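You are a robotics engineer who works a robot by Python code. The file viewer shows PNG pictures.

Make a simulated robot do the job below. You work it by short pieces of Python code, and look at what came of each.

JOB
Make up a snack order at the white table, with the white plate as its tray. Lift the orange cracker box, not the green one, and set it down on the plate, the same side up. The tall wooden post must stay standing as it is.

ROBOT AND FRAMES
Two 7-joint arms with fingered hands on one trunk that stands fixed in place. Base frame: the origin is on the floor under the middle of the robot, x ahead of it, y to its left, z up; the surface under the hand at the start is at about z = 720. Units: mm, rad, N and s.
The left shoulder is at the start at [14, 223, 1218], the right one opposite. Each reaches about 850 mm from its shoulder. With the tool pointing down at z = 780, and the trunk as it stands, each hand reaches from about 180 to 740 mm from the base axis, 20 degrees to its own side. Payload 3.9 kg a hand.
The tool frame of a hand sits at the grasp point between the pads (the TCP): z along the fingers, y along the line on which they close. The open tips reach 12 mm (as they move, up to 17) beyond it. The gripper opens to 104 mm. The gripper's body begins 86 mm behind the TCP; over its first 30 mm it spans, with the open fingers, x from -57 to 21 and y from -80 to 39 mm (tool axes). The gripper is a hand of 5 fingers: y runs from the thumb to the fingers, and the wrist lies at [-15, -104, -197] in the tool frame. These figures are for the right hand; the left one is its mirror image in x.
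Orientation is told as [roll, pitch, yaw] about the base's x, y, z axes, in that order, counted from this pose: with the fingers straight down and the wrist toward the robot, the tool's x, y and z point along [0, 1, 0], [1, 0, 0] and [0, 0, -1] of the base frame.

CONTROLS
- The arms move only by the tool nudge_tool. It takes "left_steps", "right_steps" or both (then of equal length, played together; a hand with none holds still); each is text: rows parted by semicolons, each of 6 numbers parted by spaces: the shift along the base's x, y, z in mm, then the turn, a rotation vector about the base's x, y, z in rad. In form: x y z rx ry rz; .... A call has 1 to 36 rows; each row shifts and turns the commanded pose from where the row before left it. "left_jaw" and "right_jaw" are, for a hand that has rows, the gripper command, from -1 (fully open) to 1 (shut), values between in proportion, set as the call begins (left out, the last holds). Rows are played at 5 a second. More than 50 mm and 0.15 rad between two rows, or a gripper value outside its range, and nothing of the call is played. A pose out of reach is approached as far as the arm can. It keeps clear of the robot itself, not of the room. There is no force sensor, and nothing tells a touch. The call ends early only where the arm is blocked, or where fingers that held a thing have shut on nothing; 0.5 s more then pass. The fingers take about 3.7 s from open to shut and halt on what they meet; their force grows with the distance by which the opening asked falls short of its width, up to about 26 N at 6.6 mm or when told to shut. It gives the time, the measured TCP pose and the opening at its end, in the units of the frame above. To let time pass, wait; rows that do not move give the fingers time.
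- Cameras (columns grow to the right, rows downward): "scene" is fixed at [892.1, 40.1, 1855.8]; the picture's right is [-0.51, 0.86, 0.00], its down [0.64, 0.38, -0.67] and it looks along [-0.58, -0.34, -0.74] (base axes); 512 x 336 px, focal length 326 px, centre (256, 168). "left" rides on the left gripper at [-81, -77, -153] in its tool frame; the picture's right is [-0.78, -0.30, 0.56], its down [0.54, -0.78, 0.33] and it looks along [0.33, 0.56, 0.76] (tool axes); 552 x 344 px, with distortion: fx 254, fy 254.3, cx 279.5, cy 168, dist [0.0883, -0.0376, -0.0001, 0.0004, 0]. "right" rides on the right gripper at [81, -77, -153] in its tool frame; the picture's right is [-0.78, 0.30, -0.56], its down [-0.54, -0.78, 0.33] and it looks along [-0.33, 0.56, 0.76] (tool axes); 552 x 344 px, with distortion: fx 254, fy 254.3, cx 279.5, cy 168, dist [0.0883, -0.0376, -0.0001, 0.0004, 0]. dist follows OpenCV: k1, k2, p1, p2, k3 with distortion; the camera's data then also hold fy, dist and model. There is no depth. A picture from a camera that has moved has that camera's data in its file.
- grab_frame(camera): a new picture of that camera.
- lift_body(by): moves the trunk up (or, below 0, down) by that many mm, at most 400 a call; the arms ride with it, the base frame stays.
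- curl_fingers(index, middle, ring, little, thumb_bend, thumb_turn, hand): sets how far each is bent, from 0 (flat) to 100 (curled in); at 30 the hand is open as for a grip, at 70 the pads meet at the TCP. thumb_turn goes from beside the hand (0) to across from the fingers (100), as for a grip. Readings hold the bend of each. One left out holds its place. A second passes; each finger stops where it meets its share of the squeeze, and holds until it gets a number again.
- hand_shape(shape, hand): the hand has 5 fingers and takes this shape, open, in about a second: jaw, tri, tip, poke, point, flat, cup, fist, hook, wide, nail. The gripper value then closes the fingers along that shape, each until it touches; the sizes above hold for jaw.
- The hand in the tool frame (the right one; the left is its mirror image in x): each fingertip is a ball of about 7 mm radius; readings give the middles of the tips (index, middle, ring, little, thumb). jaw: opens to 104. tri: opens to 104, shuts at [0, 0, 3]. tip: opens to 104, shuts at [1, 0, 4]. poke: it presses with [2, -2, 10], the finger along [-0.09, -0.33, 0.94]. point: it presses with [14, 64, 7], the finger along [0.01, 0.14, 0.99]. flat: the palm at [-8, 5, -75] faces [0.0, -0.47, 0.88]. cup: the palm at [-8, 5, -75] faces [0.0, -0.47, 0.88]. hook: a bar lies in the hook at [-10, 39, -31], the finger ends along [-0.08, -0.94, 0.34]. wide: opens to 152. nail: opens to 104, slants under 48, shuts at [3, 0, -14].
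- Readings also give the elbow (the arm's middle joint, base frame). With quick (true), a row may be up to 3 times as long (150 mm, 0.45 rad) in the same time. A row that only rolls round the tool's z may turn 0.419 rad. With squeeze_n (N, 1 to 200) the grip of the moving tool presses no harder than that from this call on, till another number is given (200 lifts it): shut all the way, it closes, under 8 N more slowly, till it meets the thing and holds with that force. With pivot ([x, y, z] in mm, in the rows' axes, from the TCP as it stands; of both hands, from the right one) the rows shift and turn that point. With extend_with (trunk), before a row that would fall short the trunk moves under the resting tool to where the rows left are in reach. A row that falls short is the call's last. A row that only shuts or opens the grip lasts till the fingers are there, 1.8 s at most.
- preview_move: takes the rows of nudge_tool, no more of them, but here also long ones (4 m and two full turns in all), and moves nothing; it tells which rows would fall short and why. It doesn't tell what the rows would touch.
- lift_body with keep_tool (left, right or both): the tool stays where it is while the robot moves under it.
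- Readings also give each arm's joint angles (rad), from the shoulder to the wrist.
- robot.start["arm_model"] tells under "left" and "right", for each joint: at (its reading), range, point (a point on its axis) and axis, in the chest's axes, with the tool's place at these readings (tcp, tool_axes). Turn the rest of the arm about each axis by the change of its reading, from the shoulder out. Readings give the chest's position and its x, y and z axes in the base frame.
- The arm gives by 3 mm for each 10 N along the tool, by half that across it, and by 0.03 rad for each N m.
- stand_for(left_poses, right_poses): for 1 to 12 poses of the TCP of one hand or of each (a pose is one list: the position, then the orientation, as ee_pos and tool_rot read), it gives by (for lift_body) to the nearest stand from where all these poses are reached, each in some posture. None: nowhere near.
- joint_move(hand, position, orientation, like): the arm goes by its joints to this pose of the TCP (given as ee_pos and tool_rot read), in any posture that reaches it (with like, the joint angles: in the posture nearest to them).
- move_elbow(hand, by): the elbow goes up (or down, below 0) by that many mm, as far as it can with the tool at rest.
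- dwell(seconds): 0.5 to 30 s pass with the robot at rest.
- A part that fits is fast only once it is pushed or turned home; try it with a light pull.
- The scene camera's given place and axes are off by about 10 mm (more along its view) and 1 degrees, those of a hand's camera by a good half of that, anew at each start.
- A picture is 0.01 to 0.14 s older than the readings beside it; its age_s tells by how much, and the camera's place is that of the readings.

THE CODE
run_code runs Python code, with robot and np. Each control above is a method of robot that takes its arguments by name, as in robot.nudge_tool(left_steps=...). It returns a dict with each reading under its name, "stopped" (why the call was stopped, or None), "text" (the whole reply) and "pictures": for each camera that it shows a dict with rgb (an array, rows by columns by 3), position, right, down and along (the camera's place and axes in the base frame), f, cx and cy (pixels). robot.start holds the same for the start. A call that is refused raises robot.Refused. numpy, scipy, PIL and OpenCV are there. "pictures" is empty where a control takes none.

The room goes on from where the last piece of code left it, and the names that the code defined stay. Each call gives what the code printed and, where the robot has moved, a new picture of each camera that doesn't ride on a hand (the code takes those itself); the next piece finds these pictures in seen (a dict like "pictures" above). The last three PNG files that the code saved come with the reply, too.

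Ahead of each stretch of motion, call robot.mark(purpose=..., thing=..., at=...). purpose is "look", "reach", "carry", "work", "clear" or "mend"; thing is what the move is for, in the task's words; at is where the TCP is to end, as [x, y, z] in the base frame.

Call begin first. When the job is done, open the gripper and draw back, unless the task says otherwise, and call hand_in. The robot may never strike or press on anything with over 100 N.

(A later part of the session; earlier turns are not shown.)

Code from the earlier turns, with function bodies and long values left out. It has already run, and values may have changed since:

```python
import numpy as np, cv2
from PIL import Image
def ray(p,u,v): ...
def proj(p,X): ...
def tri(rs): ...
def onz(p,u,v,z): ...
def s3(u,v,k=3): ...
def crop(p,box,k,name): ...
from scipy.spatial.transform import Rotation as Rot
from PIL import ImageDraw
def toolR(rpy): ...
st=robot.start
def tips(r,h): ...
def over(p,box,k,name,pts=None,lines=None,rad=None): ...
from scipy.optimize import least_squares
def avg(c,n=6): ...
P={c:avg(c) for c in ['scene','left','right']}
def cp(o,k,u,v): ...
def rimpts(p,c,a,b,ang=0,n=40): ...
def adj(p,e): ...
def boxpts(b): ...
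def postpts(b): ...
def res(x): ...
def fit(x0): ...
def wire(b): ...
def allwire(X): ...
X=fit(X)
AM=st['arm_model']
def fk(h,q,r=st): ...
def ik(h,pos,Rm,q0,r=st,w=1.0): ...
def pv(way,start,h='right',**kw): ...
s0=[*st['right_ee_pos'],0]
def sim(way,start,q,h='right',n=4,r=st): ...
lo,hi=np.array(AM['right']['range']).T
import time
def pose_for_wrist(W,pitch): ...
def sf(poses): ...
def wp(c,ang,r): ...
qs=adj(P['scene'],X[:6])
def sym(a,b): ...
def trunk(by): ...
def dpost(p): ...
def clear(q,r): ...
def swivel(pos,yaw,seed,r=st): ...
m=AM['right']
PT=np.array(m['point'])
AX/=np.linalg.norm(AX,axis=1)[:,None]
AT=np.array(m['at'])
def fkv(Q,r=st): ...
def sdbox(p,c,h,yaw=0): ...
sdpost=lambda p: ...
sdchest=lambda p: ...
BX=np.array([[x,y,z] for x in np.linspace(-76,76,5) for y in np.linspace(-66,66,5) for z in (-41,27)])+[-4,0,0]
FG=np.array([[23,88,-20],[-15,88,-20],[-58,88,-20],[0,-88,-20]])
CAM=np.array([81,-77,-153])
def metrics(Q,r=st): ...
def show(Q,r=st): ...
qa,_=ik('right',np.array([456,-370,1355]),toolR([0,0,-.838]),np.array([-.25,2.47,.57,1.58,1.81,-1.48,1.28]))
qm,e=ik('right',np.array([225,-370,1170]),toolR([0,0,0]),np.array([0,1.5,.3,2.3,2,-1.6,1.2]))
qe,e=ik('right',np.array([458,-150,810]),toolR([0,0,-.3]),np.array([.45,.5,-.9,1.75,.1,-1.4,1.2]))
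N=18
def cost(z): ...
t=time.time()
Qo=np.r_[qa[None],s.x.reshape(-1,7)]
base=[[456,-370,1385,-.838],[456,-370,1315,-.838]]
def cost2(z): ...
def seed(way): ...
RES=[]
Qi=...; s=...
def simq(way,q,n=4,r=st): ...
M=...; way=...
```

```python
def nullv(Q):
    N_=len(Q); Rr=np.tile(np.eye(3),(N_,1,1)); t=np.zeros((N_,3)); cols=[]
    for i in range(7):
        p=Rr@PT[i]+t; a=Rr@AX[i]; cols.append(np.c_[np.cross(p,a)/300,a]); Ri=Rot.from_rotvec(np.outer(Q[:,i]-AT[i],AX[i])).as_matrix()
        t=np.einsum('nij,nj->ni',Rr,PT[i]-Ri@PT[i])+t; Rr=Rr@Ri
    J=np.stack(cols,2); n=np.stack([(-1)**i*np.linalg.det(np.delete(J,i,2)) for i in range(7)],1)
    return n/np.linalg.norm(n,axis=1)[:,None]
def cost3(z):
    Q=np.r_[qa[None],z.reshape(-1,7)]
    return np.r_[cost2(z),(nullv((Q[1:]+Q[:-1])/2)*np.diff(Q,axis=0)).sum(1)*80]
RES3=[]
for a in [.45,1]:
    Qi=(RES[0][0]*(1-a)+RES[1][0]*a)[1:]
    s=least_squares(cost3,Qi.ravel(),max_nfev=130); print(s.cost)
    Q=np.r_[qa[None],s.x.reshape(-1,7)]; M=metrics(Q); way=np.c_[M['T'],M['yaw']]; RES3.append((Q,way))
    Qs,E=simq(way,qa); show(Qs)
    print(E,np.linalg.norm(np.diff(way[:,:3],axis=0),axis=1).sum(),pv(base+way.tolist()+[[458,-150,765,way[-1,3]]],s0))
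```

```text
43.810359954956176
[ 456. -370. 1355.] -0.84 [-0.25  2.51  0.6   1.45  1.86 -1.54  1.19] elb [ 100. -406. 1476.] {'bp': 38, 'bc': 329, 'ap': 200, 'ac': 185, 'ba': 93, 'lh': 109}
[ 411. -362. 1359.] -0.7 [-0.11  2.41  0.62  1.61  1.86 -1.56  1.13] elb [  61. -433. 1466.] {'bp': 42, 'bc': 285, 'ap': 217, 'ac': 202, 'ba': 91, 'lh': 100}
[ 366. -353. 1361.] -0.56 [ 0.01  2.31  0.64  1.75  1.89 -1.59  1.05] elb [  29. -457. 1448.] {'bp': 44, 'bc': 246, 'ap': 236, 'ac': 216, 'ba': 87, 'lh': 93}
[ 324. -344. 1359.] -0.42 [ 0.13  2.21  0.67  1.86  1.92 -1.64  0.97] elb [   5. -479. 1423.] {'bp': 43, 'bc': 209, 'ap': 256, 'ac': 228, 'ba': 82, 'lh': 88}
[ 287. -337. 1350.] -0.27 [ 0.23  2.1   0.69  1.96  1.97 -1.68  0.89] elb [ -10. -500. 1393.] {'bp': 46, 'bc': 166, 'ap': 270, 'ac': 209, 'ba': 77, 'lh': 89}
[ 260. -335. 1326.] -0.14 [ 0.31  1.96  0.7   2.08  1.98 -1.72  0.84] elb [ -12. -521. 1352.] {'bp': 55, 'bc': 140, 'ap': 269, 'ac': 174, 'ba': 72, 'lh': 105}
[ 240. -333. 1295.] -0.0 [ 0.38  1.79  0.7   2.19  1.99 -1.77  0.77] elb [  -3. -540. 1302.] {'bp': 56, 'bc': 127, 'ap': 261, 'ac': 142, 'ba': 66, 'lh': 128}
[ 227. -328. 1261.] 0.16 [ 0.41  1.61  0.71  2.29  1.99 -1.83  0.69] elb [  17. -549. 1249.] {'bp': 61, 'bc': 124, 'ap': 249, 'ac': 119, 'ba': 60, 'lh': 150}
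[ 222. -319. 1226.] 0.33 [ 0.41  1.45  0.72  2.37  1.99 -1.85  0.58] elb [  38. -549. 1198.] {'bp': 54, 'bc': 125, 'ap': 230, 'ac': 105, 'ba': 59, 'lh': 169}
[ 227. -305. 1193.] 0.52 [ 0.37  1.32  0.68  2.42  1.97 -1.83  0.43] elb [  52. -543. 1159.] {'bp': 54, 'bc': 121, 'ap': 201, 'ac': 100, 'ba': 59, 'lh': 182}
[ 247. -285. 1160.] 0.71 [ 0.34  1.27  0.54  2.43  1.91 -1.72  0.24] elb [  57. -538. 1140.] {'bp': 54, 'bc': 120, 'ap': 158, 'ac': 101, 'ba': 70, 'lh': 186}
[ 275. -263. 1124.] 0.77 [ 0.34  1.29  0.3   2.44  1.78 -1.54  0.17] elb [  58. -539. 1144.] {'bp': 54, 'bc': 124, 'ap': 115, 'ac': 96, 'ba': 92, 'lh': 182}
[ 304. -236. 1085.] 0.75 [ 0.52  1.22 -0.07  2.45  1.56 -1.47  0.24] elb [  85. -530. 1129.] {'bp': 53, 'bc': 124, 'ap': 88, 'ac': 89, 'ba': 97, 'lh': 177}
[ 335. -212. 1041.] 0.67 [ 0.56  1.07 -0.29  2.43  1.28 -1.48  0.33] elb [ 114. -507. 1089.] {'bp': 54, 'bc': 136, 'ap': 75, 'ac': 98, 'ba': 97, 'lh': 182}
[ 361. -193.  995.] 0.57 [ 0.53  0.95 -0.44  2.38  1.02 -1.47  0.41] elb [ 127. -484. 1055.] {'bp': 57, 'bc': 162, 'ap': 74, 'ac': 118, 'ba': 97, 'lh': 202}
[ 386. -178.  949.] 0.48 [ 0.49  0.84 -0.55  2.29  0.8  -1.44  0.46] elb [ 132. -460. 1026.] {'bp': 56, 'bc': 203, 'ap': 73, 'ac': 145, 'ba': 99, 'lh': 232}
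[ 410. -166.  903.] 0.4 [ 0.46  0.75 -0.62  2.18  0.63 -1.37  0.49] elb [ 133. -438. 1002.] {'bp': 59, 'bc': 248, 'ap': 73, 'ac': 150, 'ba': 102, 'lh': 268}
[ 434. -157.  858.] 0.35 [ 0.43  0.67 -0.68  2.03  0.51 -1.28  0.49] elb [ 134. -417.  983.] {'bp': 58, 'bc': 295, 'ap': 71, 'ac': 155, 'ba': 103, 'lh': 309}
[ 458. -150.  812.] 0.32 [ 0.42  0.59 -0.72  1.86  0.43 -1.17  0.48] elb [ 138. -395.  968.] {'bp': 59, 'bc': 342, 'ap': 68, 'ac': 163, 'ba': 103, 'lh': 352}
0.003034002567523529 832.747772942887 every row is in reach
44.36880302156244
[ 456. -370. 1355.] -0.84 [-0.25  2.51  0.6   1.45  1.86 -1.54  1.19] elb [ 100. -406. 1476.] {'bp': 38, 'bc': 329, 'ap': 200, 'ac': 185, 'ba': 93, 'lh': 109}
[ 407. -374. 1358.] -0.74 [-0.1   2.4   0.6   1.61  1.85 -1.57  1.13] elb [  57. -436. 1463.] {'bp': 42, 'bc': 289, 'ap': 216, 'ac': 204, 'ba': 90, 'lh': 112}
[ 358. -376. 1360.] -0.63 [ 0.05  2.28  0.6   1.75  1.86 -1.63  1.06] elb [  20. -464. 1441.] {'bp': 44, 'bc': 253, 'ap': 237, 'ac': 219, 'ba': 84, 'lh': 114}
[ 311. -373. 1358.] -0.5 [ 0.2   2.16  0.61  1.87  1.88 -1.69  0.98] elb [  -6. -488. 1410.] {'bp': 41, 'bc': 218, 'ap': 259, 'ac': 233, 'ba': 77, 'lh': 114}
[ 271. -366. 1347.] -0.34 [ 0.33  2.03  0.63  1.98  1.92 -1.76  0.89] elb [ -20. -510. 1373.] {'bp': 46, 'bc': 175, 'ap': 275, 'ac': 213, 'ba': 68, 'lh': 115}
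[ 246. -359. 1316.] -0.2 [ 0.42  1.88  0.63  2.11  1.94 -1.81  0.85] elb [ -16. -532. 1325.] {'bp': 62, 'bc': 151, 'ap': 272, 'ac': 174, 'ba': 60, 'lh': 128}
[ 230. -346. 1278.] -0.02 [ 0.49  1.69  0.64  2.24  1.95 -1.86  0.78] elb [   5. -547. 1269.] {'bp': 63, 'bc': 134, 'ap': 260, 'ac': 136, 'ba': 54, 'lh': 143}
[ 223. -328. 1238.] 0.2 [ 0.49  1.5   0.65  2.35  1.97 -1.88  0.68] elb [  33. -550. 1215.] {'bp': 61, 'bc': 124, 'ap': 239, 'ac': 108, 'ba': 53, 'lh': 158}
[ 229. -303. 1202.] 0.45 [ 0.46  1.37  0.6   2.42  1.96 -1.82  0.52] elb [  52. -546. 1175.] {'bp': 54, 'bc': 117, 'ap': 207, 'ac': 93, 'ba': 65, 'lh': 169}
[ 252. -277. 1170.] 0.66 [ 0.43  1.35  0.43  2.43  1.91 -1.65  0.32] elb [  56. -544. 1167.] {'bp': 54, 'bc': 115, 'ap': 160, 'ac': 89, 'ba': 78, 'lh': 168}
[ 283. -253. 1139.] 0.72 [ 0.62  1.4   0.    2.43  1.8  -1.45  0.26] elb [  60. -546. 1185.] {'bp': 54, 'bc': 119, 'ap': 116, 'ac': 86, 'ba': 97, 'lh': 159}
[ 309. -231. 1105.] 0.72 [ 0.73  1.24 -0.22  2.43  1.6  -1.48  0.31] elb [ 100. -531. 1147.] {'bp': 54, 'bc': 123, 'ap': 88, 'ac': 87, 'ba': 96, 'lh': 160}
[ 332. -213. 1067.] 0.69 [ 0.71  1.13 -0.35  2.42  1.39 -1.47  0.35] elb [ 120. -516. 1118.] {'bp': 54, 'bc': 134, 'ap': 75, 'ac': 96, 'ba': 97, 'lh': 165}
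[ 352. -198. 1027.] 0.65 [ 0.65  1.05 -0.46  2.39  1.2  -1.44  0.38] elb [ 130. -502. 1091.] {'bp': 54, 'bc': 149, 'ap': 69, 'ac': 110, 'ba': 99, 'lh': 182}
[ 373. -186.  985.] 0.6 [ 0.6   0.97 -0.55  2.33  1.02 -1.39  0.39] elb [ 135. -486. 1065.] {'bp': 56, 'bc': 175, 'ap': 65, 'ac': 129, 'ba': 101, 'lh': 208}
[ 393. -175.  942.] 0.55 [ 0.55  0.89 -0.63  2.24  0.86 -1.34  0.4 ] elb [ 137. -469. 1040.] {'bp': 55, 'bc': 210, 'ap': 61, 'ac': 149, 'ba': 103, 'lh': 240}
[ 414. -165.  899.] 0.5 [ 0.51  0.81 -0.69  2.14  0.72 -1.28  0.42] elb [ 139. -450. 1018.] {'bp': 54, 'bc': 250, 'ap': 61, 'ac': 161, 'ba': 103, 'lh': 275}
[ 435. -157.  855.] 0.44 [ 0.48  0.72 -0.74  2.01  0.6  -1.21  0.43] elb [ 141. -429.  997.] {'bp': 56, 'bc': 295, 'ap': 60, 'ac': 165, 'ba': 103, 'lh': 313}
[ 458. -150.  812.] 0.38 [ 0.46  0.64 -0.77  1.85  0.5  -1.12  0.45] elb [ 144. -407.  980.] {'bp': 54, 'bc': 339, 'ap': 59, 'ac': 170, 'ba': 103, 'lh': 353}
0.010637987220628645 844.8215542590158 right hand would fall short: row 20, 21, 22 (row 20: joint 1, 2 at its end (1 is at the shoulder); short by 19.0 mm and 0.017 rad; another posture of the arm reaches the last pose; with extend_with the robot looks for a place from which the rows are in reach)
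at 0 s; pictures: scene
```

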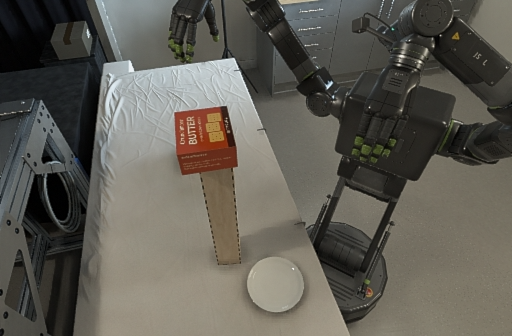

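```python
cmd=np.array([*st['right_ee_pos'],st['right_tool_rot'][2]],float)
def rows_of(W,start):
    D=np.diff(np.r_[[start],np.array(W,float)],axis=0)
    assert np.linalg.norm(D[:,:3],axis=1).max()<=50 and np.abs(D[:,3]).max()<=.15 and len(D)<=36
    return '; '.join("%.2f %.2f %.2f 0 0 %.4f"%tuple(d) for d in D)
def go(W,**kw):
    global cmd,last
    last=robot.nudge_tool(right_steps=rows_of(W,cmd),**kw); cmd=np.array(W[-1],float)
    print('\n'.join(l for l in last['text'].split('\n') if not l.startswith('left_'))); print('stopped',last['stopped']); return last
def ease(a,b,n):
    s=np.linspace(0,1,n+1)[1:]; s=s*s*(3-2*s); return np.array(a)+np.outer(s,np.array(b,float)-a)
robot.mark(purpose='reach',thing='orange cracker box',at=[459,-366,1320])
r=robot.hand_shape(shape='wide',hand='right')
go(ease(cmd,[458.7,-366,1372,-.838],9))
pr1=avg('right',4); ps1=avg('scene',4)
over(adj(pr1,X[6:12]),(0,0,552,344),3,'a.png',pts=tips(last,'right'),rad=7,lines=wire(X[18:25]))
over(adj(ps1,X[:6]),(140,20,300,190),7,'b.png',pts=tips(last,'right'),rad=7)
```

```text
time_s: 4.0
right_ee_pos: [460.8, -365.8, 1369.9]
right_tool_rot: [0.004, 0.002, -0.835]
right_width: 152.0
right_shape: wide
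right_bend: [14.0, 16.0, 13.0, 1.0, 0.0, 100.0]
right_fingertips: [[5.0, 81.1, -14.8], [-11.3, 83.1, -14.2], [-27.9, 82.9, -17.0], [-45.4, 75.8, -35.2], [-0.6, -83.1, -15.0]]
right_joint angles: [-0.342, 2.473, 0.798, 1.384, 1.761, -1.669, 1.18]
right_elbow: [120.5, -418.3, 1462.4]
right joints allow a turn about the tool's z of: [0.524, -2.269]
trunk travel left (down, up): [-332.0, 59.0]
chest position: [-26.8, -1.6, 1218.8]
chest axes: [[0.9999, 0.0, -0.0143], [0.0, 1.0, 0.0014], [0.0143, -0.0014, 0.9999]]
stopped None
at 4 s; pictures: scene, a.png, b.png
```

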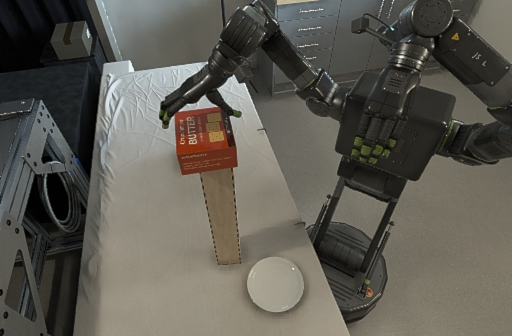

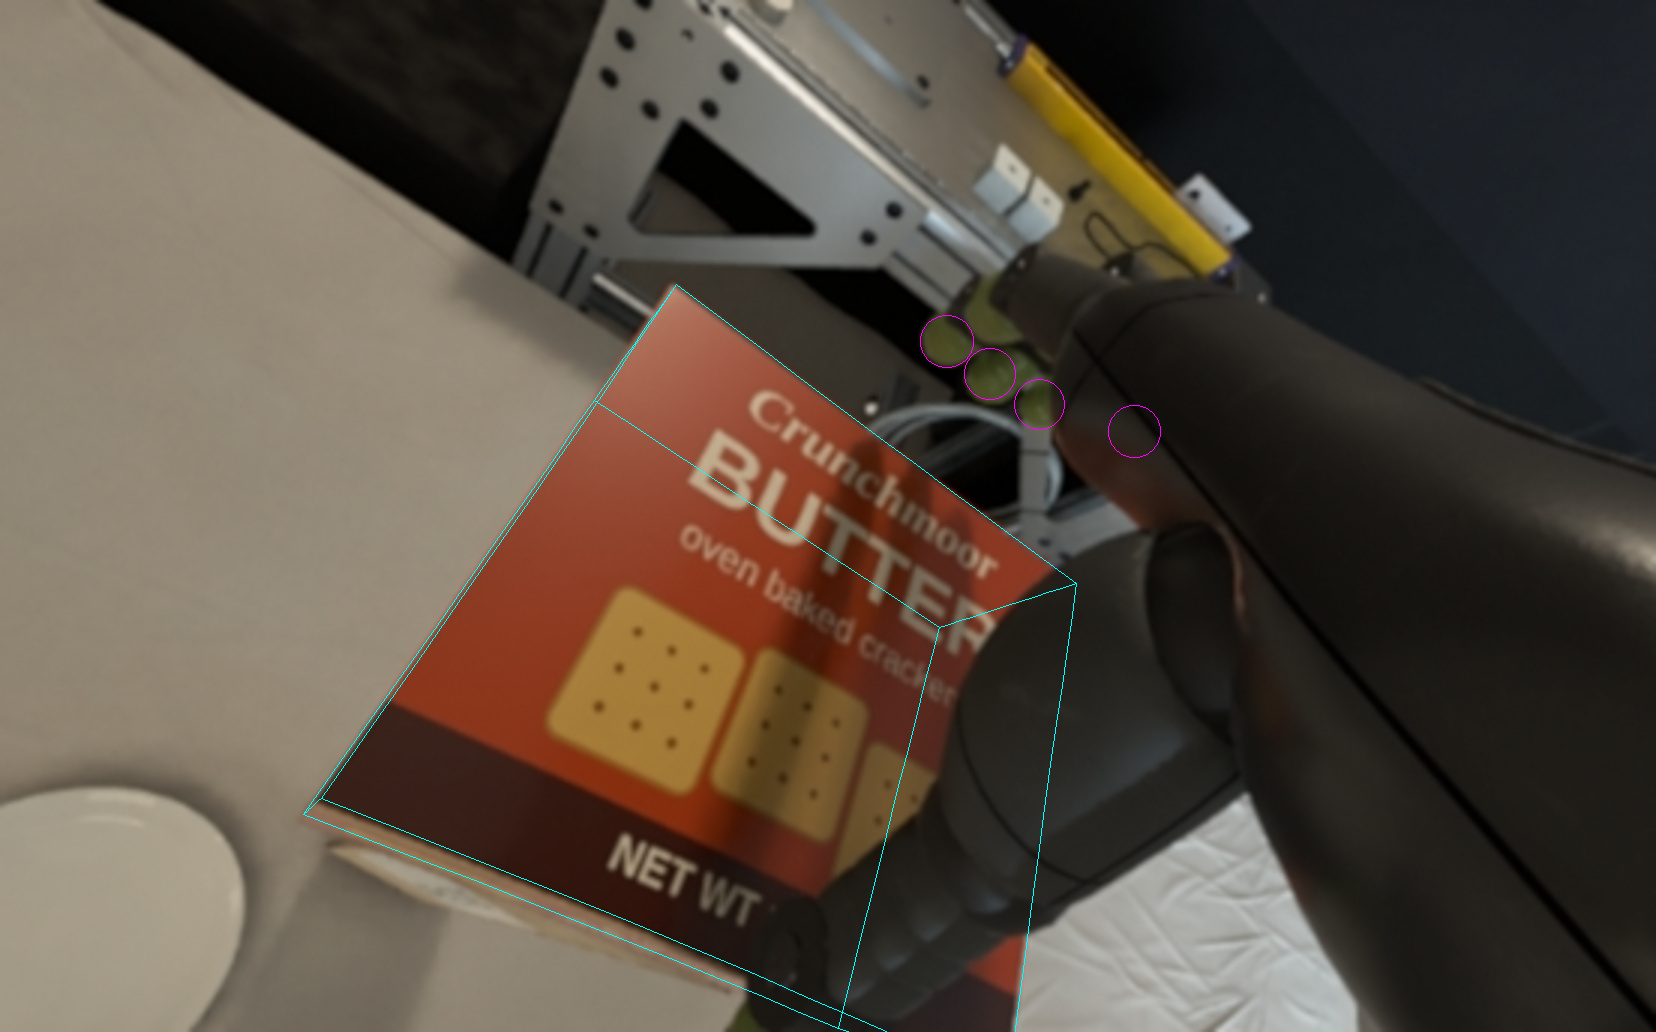

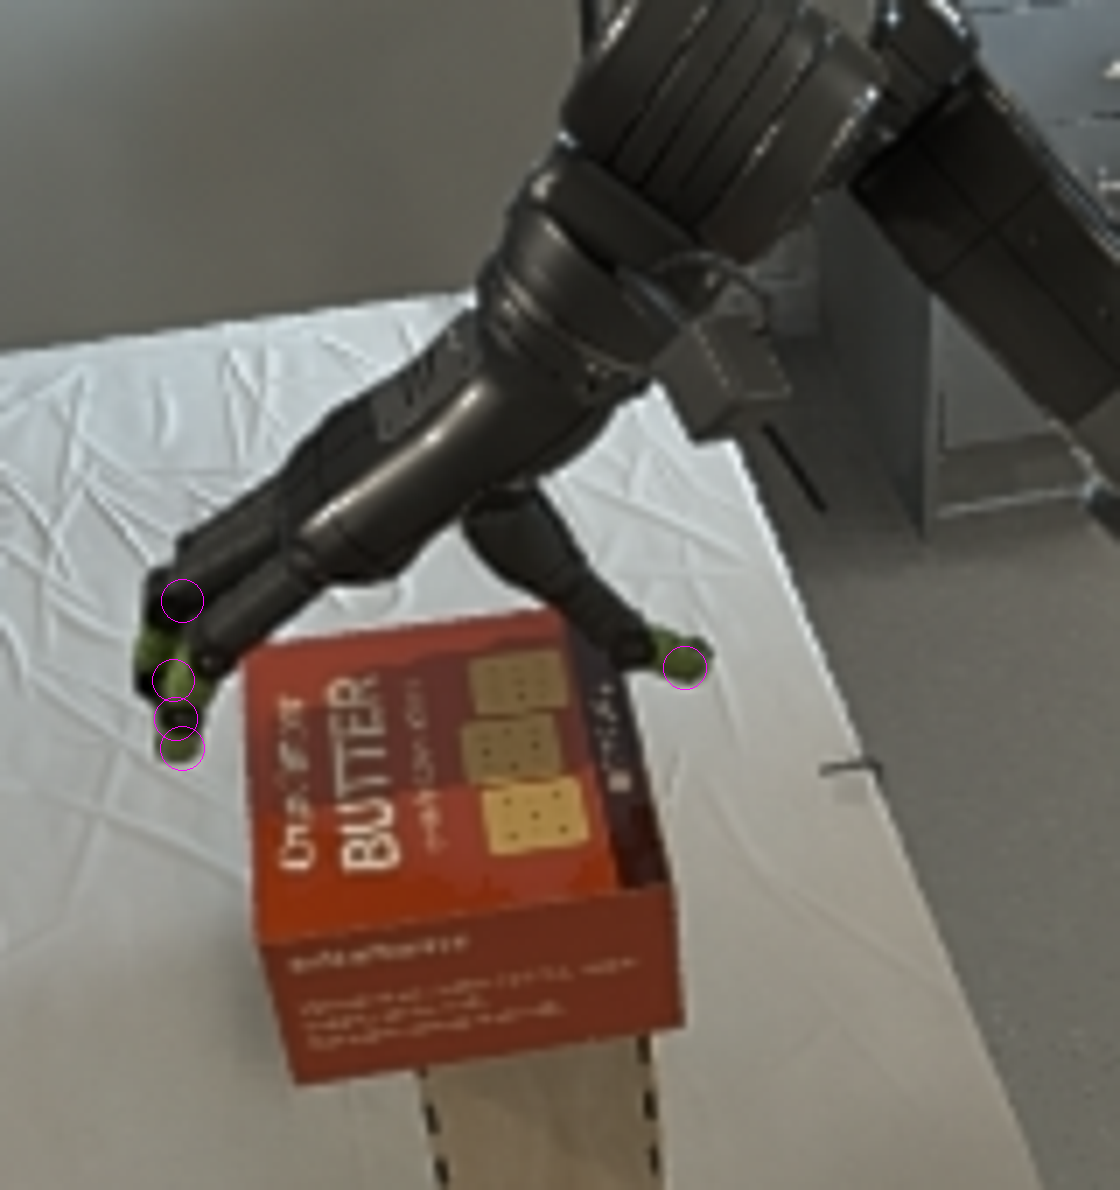

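```python
def rect(p,r,x0,name,k=5,yr=(-120,120),zr=(-140,70),box=None):
    Rm=toolR(r['right_tool_rot']); T=np.array(r['right_ee_pos'])
    ys=np.arange(yr[0],yr[1],1/k); zs=np.arange(zr[0],zr[1],1/k); Y,Z=np.meshgrid(ys,zs)
    W=T+np.stack([np.full(Y.shape,x0),Y,Z],-1).reshape(-1,3)@Rm.T
    c=(W-p['position']); u=p['cx']+p['f']*(c@p['right'])/(c@p['along']); v=p['cy']+p['f']*(c@p['down'])/(c@p['along'])
    im=cv2.remap(p['rgb'],u.reshape(Y.shape).astype(np.float32),v.reshape(Y.shape).astype(np.float32),cv2.INTER_CUBIC)
    im=Image.fromarray((255*(im/255.)**.6).astype(np.uint8)); d=ImageDraw.Draw(im); f=lambda y,z:((y-yr[0])*k,(z-zr[0])*k)
    for y in range(yr[0],yr[1],20): d.line([f(y,zr[0]),f(y,zr[1])],fill=(0,120,255)); d.text(f(y+1,zr[0]),str(y),fill=(255,255,0))
    for z in range(zr[0],zr[1],20): d.line([f(yr[0],z),f(yr[1],z)],fill=(0,120,255)); d.text(f(yr[0],z+1),str(z),fill=(255,255,0))
    for t in r['right_fingertips']: d.ellipse([*f(t[1]-7,t[2]-7),*f(t[1]+7,t[2]+7)],outline=(255,0,255))
    im.save(name)
rect(adj(ps1,X[:6]),last,0,'a.png')
Rm=toolR(last['right_tool_rot']); print({k:((v-last['right_ee_pos'])@Rm).round(1) for k,v in boxpts(X[18:25]).items()})
pl1=avg('left',3); crop(pl1,(0,0,552,344),2,'b.png')
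```

```text
{'A': array([-82.9,  65.4,  13.8]), 'B': array([-82.5, -66.3,  14.1]), 'C': array([ 69.4, -65.9,  14.7]), 'D': array([69. , 65.8, 14.4]), 'A2': array([-83.1,  65.6,  81.2]), 'B2': array([-82.8, -66.1,  81.5]), 'C2': array([ 69.1, -65.7,  82.1]), 'D2': array([68.8, 66. , 81.8])}
at 4 s; pictures: a.png, b.png
```

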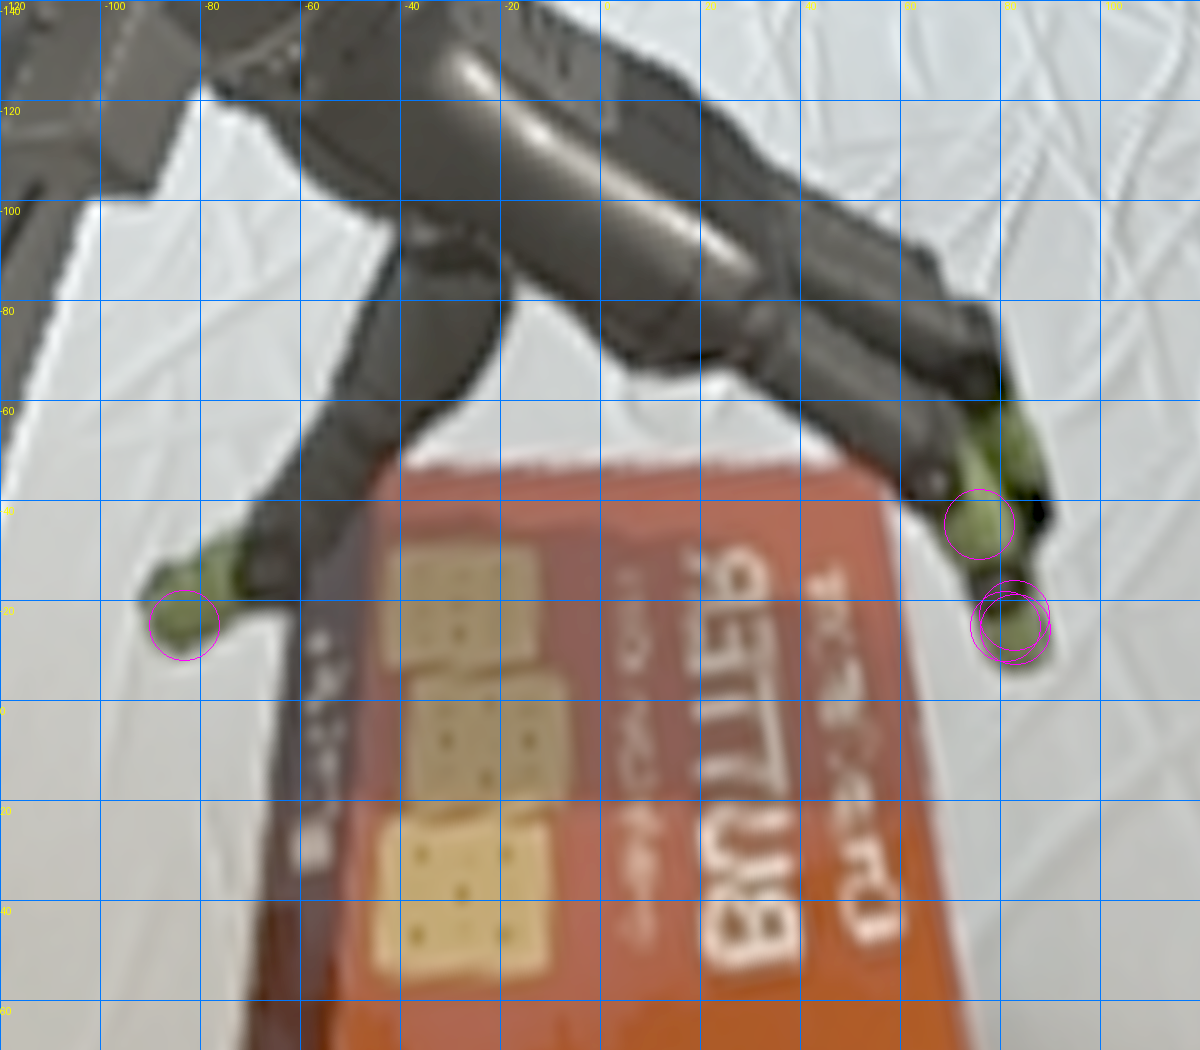

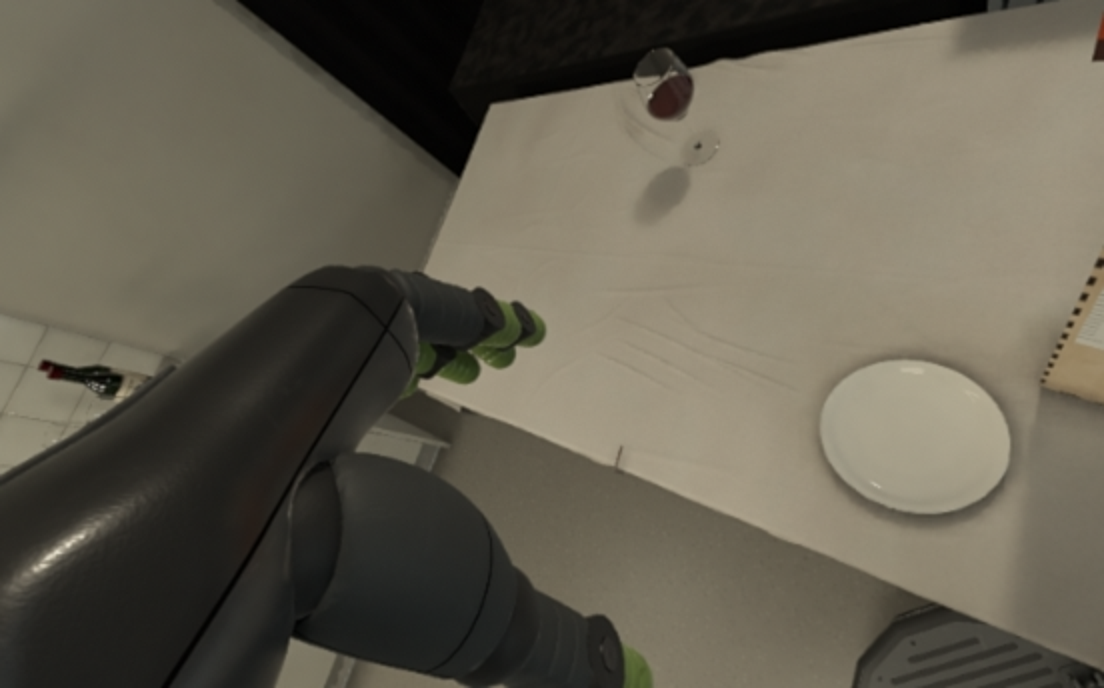

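```python
rect(adj(P['scene'],X[:6]),st,0,'a.png',zr=(-120,40))
rect(adj(ps1,X[:6]),last,5,'b.png',zr=(-120,40))
crop(ps1,(155,75,250,135),14,'c.png')
```

```text
at 4 s; pictures: a.png, b.png, c.png
```

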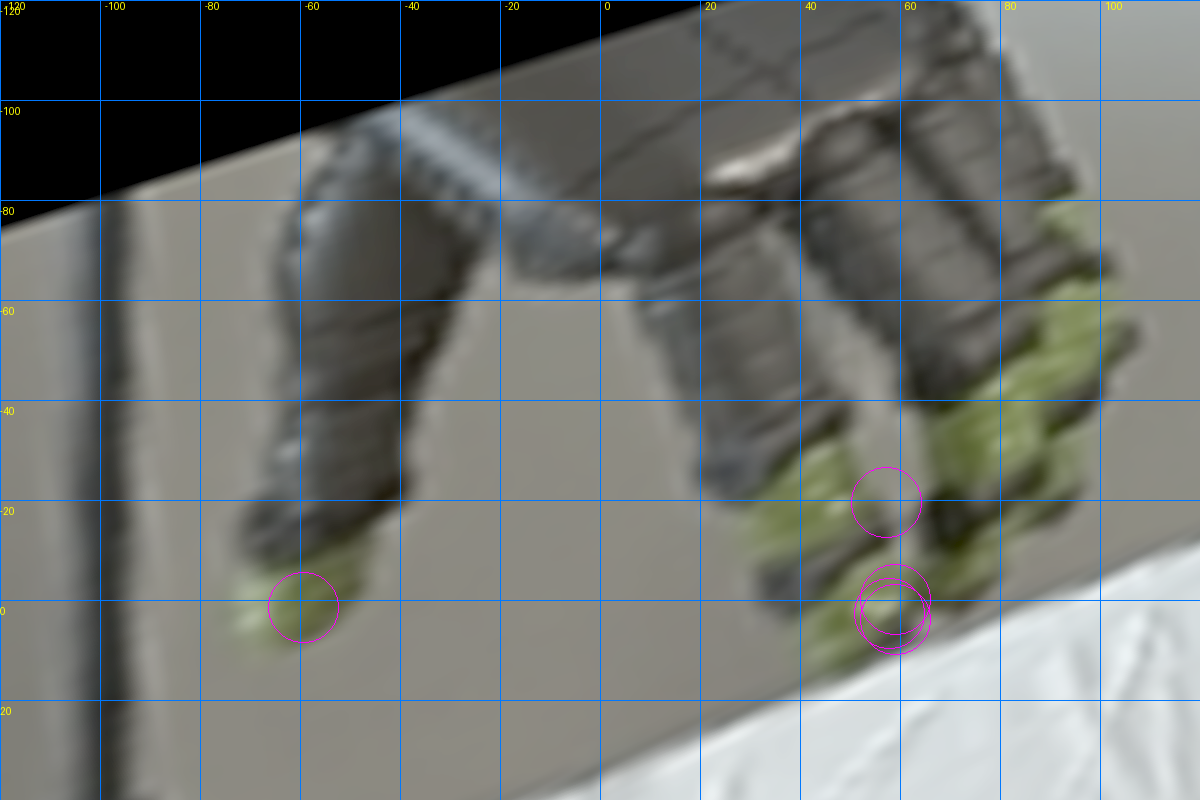

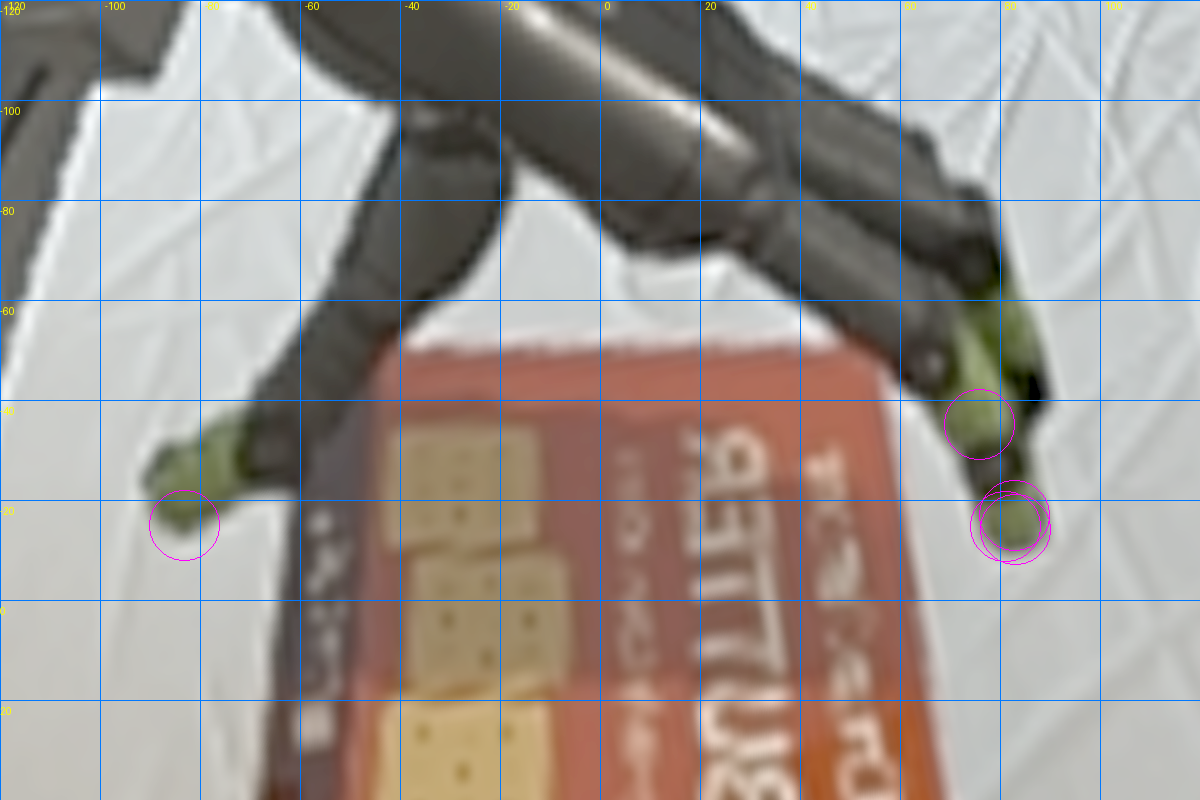

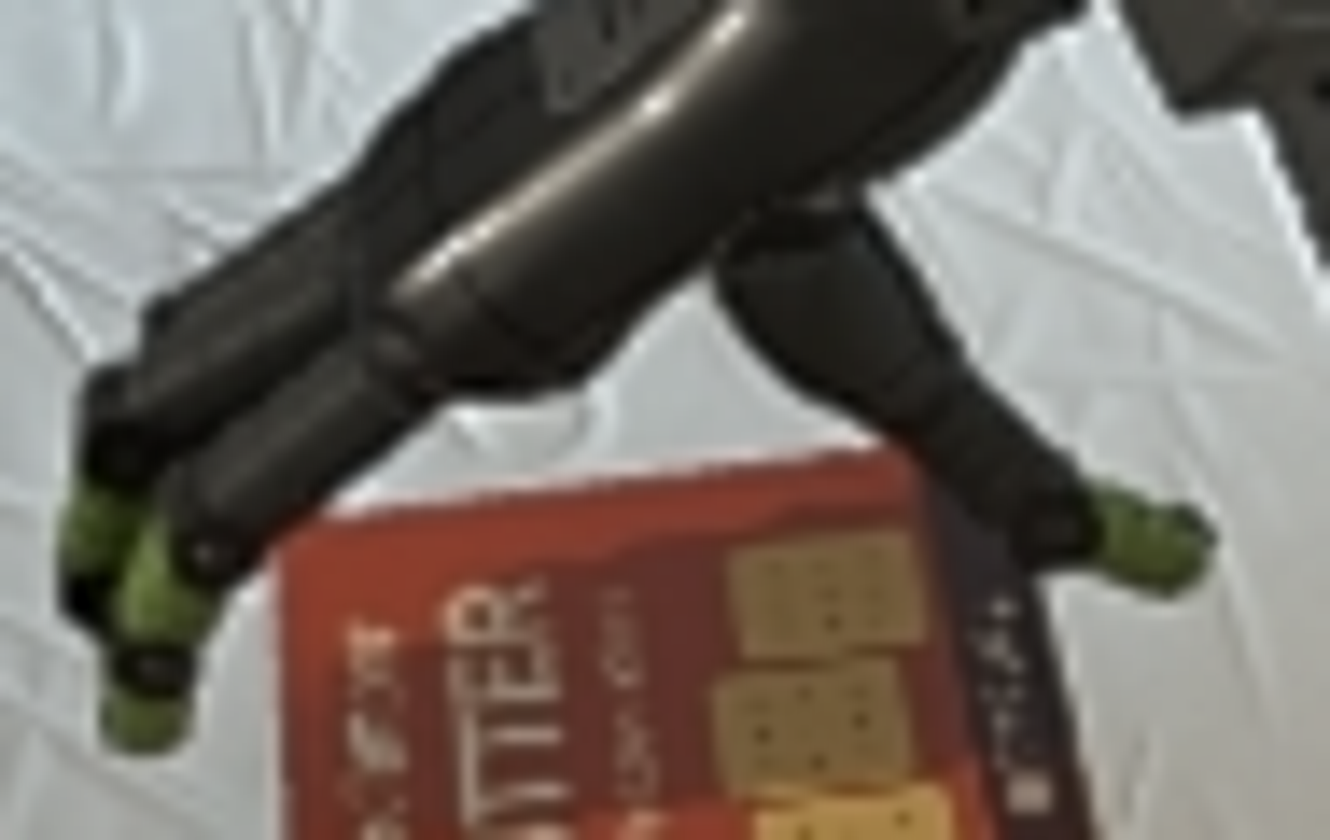

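```python
r2=robot.curl_fingers(index=7,middle=8,ring=7,little=2,thumb_bend=12,hand='right')
print('\n'.join(l for l in r2['text'].split('\n') if l.startswith('right')))
ps2=avg('scene',4); pr2=avg('right',3)
rect(adj(ps2,X[:6]),r2,0,'a.png',zr=(-120,40))
crop(ps2,(150,75,250,135),14,'b.png')
over(adj(pr2,X[6:12]),(0,0,552,344),3,'c.png',pts=tips(r2,'right'),rad=7)
```

```text
right_ee_pos: [460.9, -365.8, 1369.9]
right_tool_rot: [0.004, 0.002, -0.835]
right_width: 145.5
right_shape: fingers
right_bend: [7.0, 15.0, 7.0, 0.0, 19.0, 100.0]
right_fingertips: [[10.1, 88.4, -16.1], [-11.2, 86.1, -4.7], [-31.3, 89.9, -16.2], [-53.2, 76.5, -36.2], [-19.1, -68.6, -5.1]]
right_joint angles: [-0.342, 2.473, 0.798, 1.384, 1.761, -1.669, 1.18]
right_elbow: [120.5, -418.3, 1462.4]
at 5 s; pictures: scene, a.png, b.png, c.png
```

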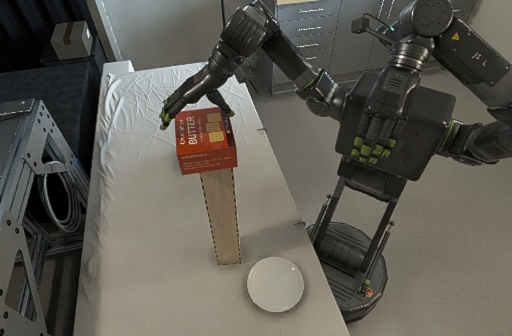

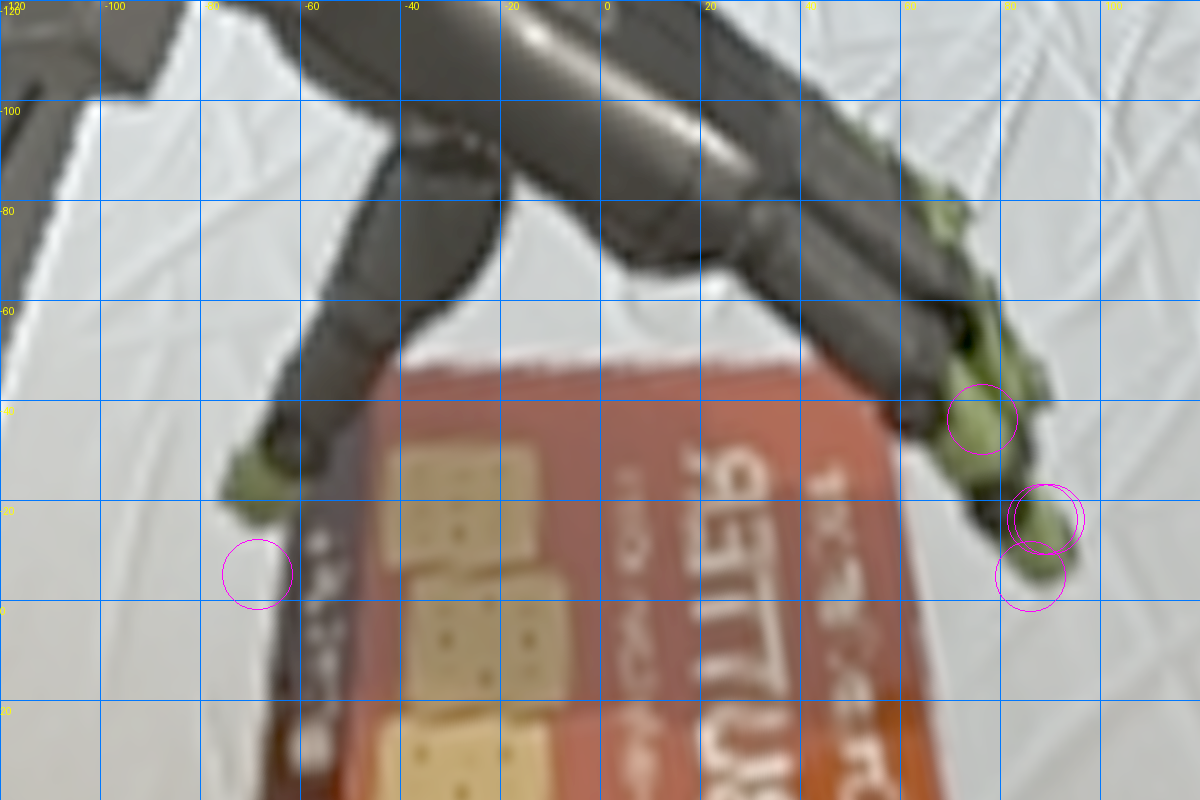

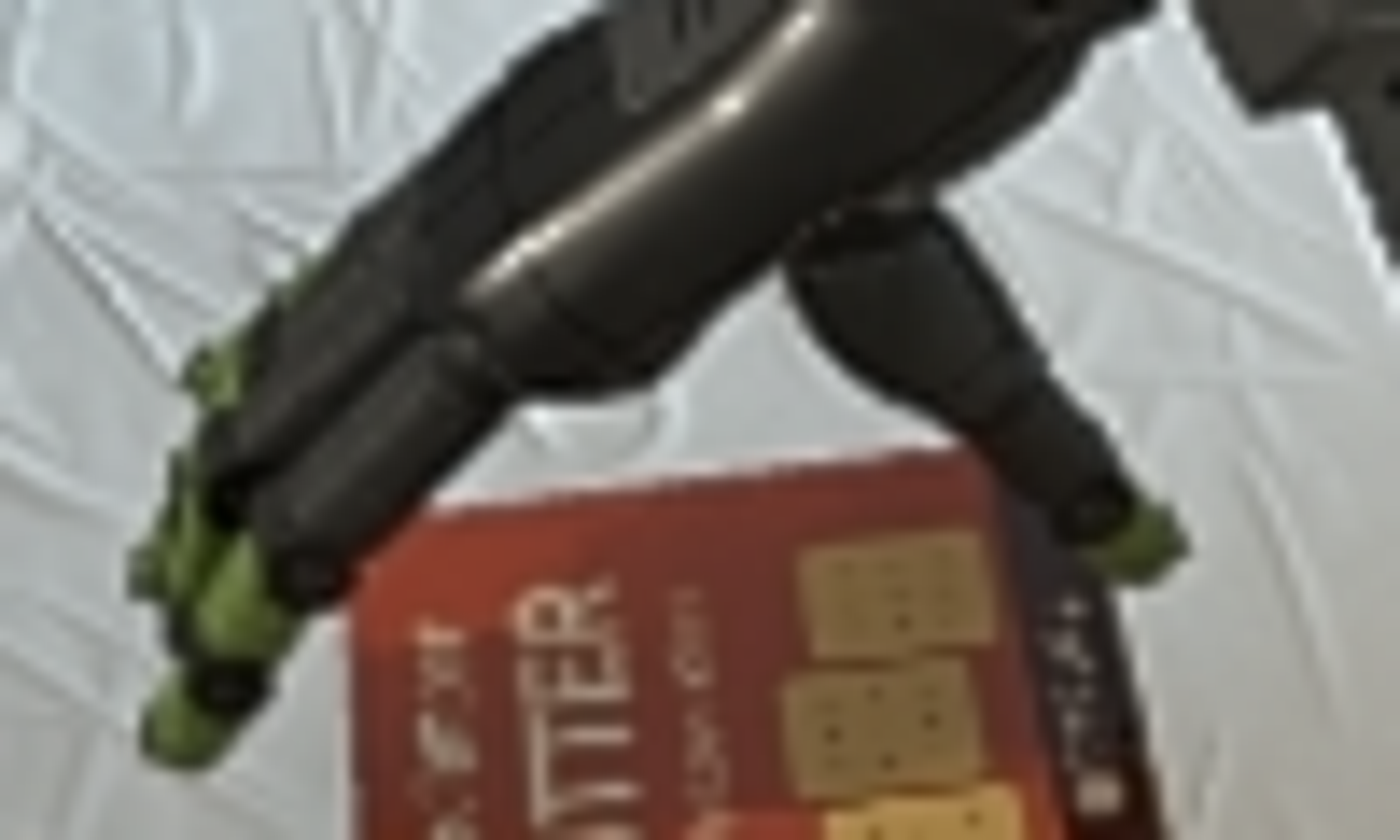

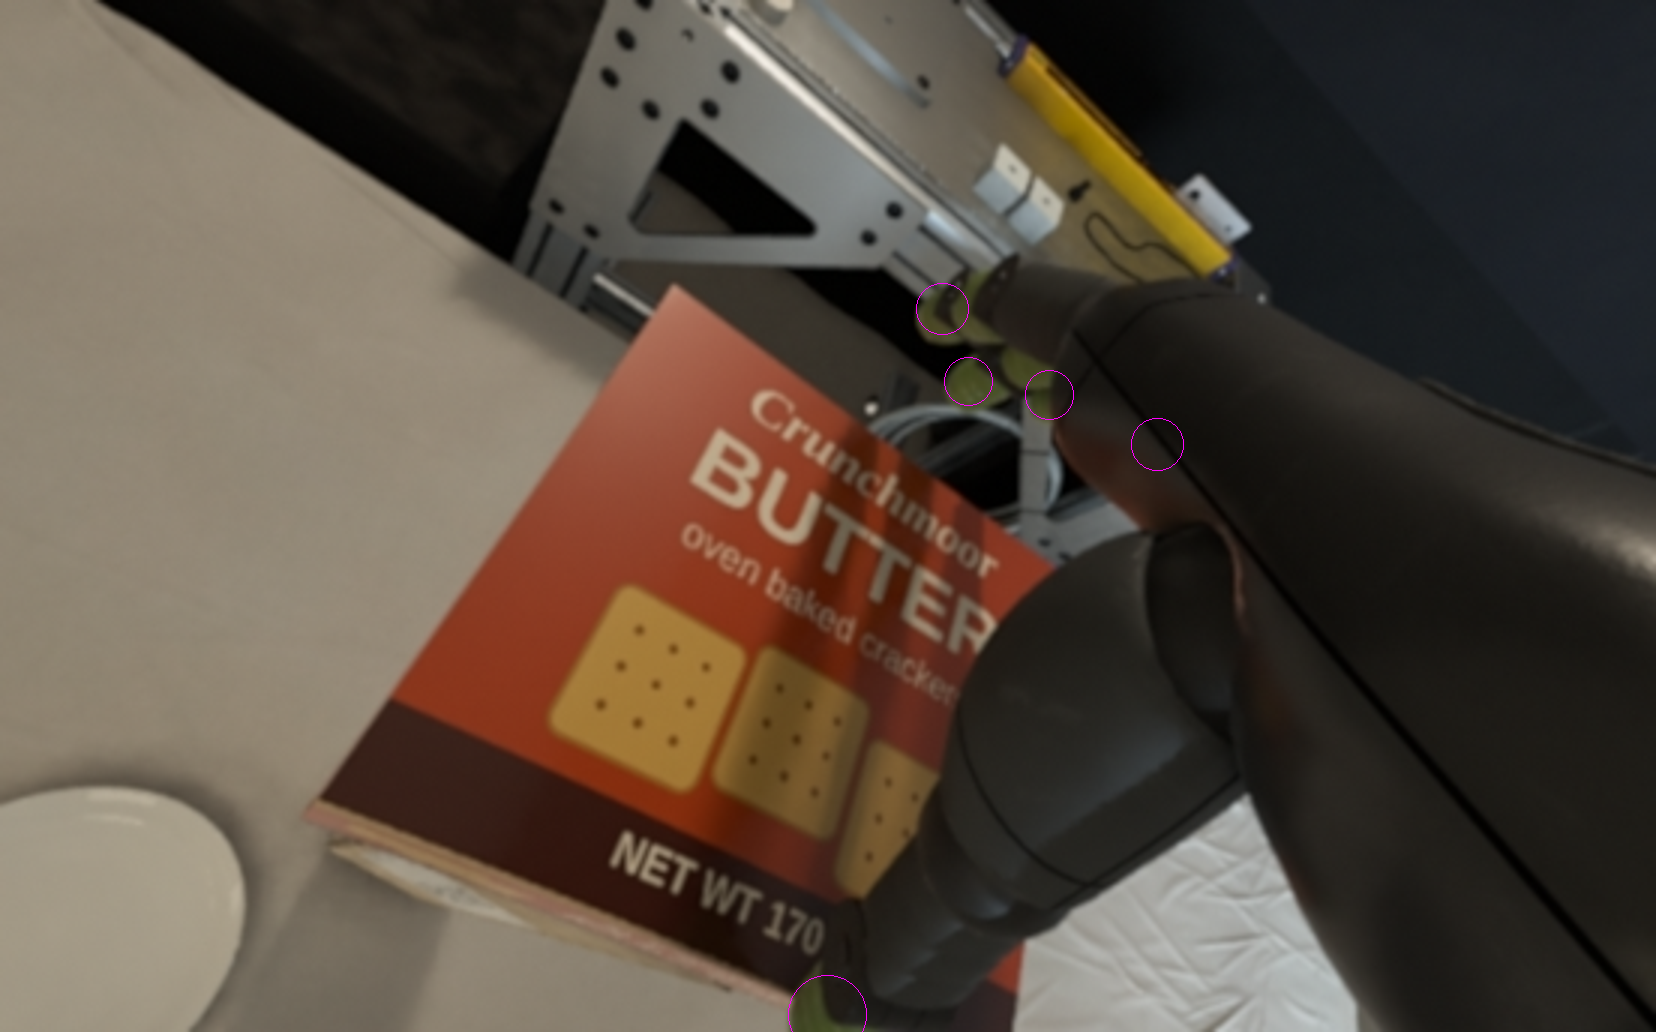

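```python
r3=robot.grab_frame(camera='right'); print(r3['text'])
if 'right_fingertips' not in r3: r3=r2
rect(adj(ps2,X[:6]),r3,-17,'a.png',zr=(-120,40))
rect(adj(ps2,X[:6]),r3,9,'b.png',zr=(-120,40))
```

```text
taken
at 5 s; pictures: a.png, b.png
```

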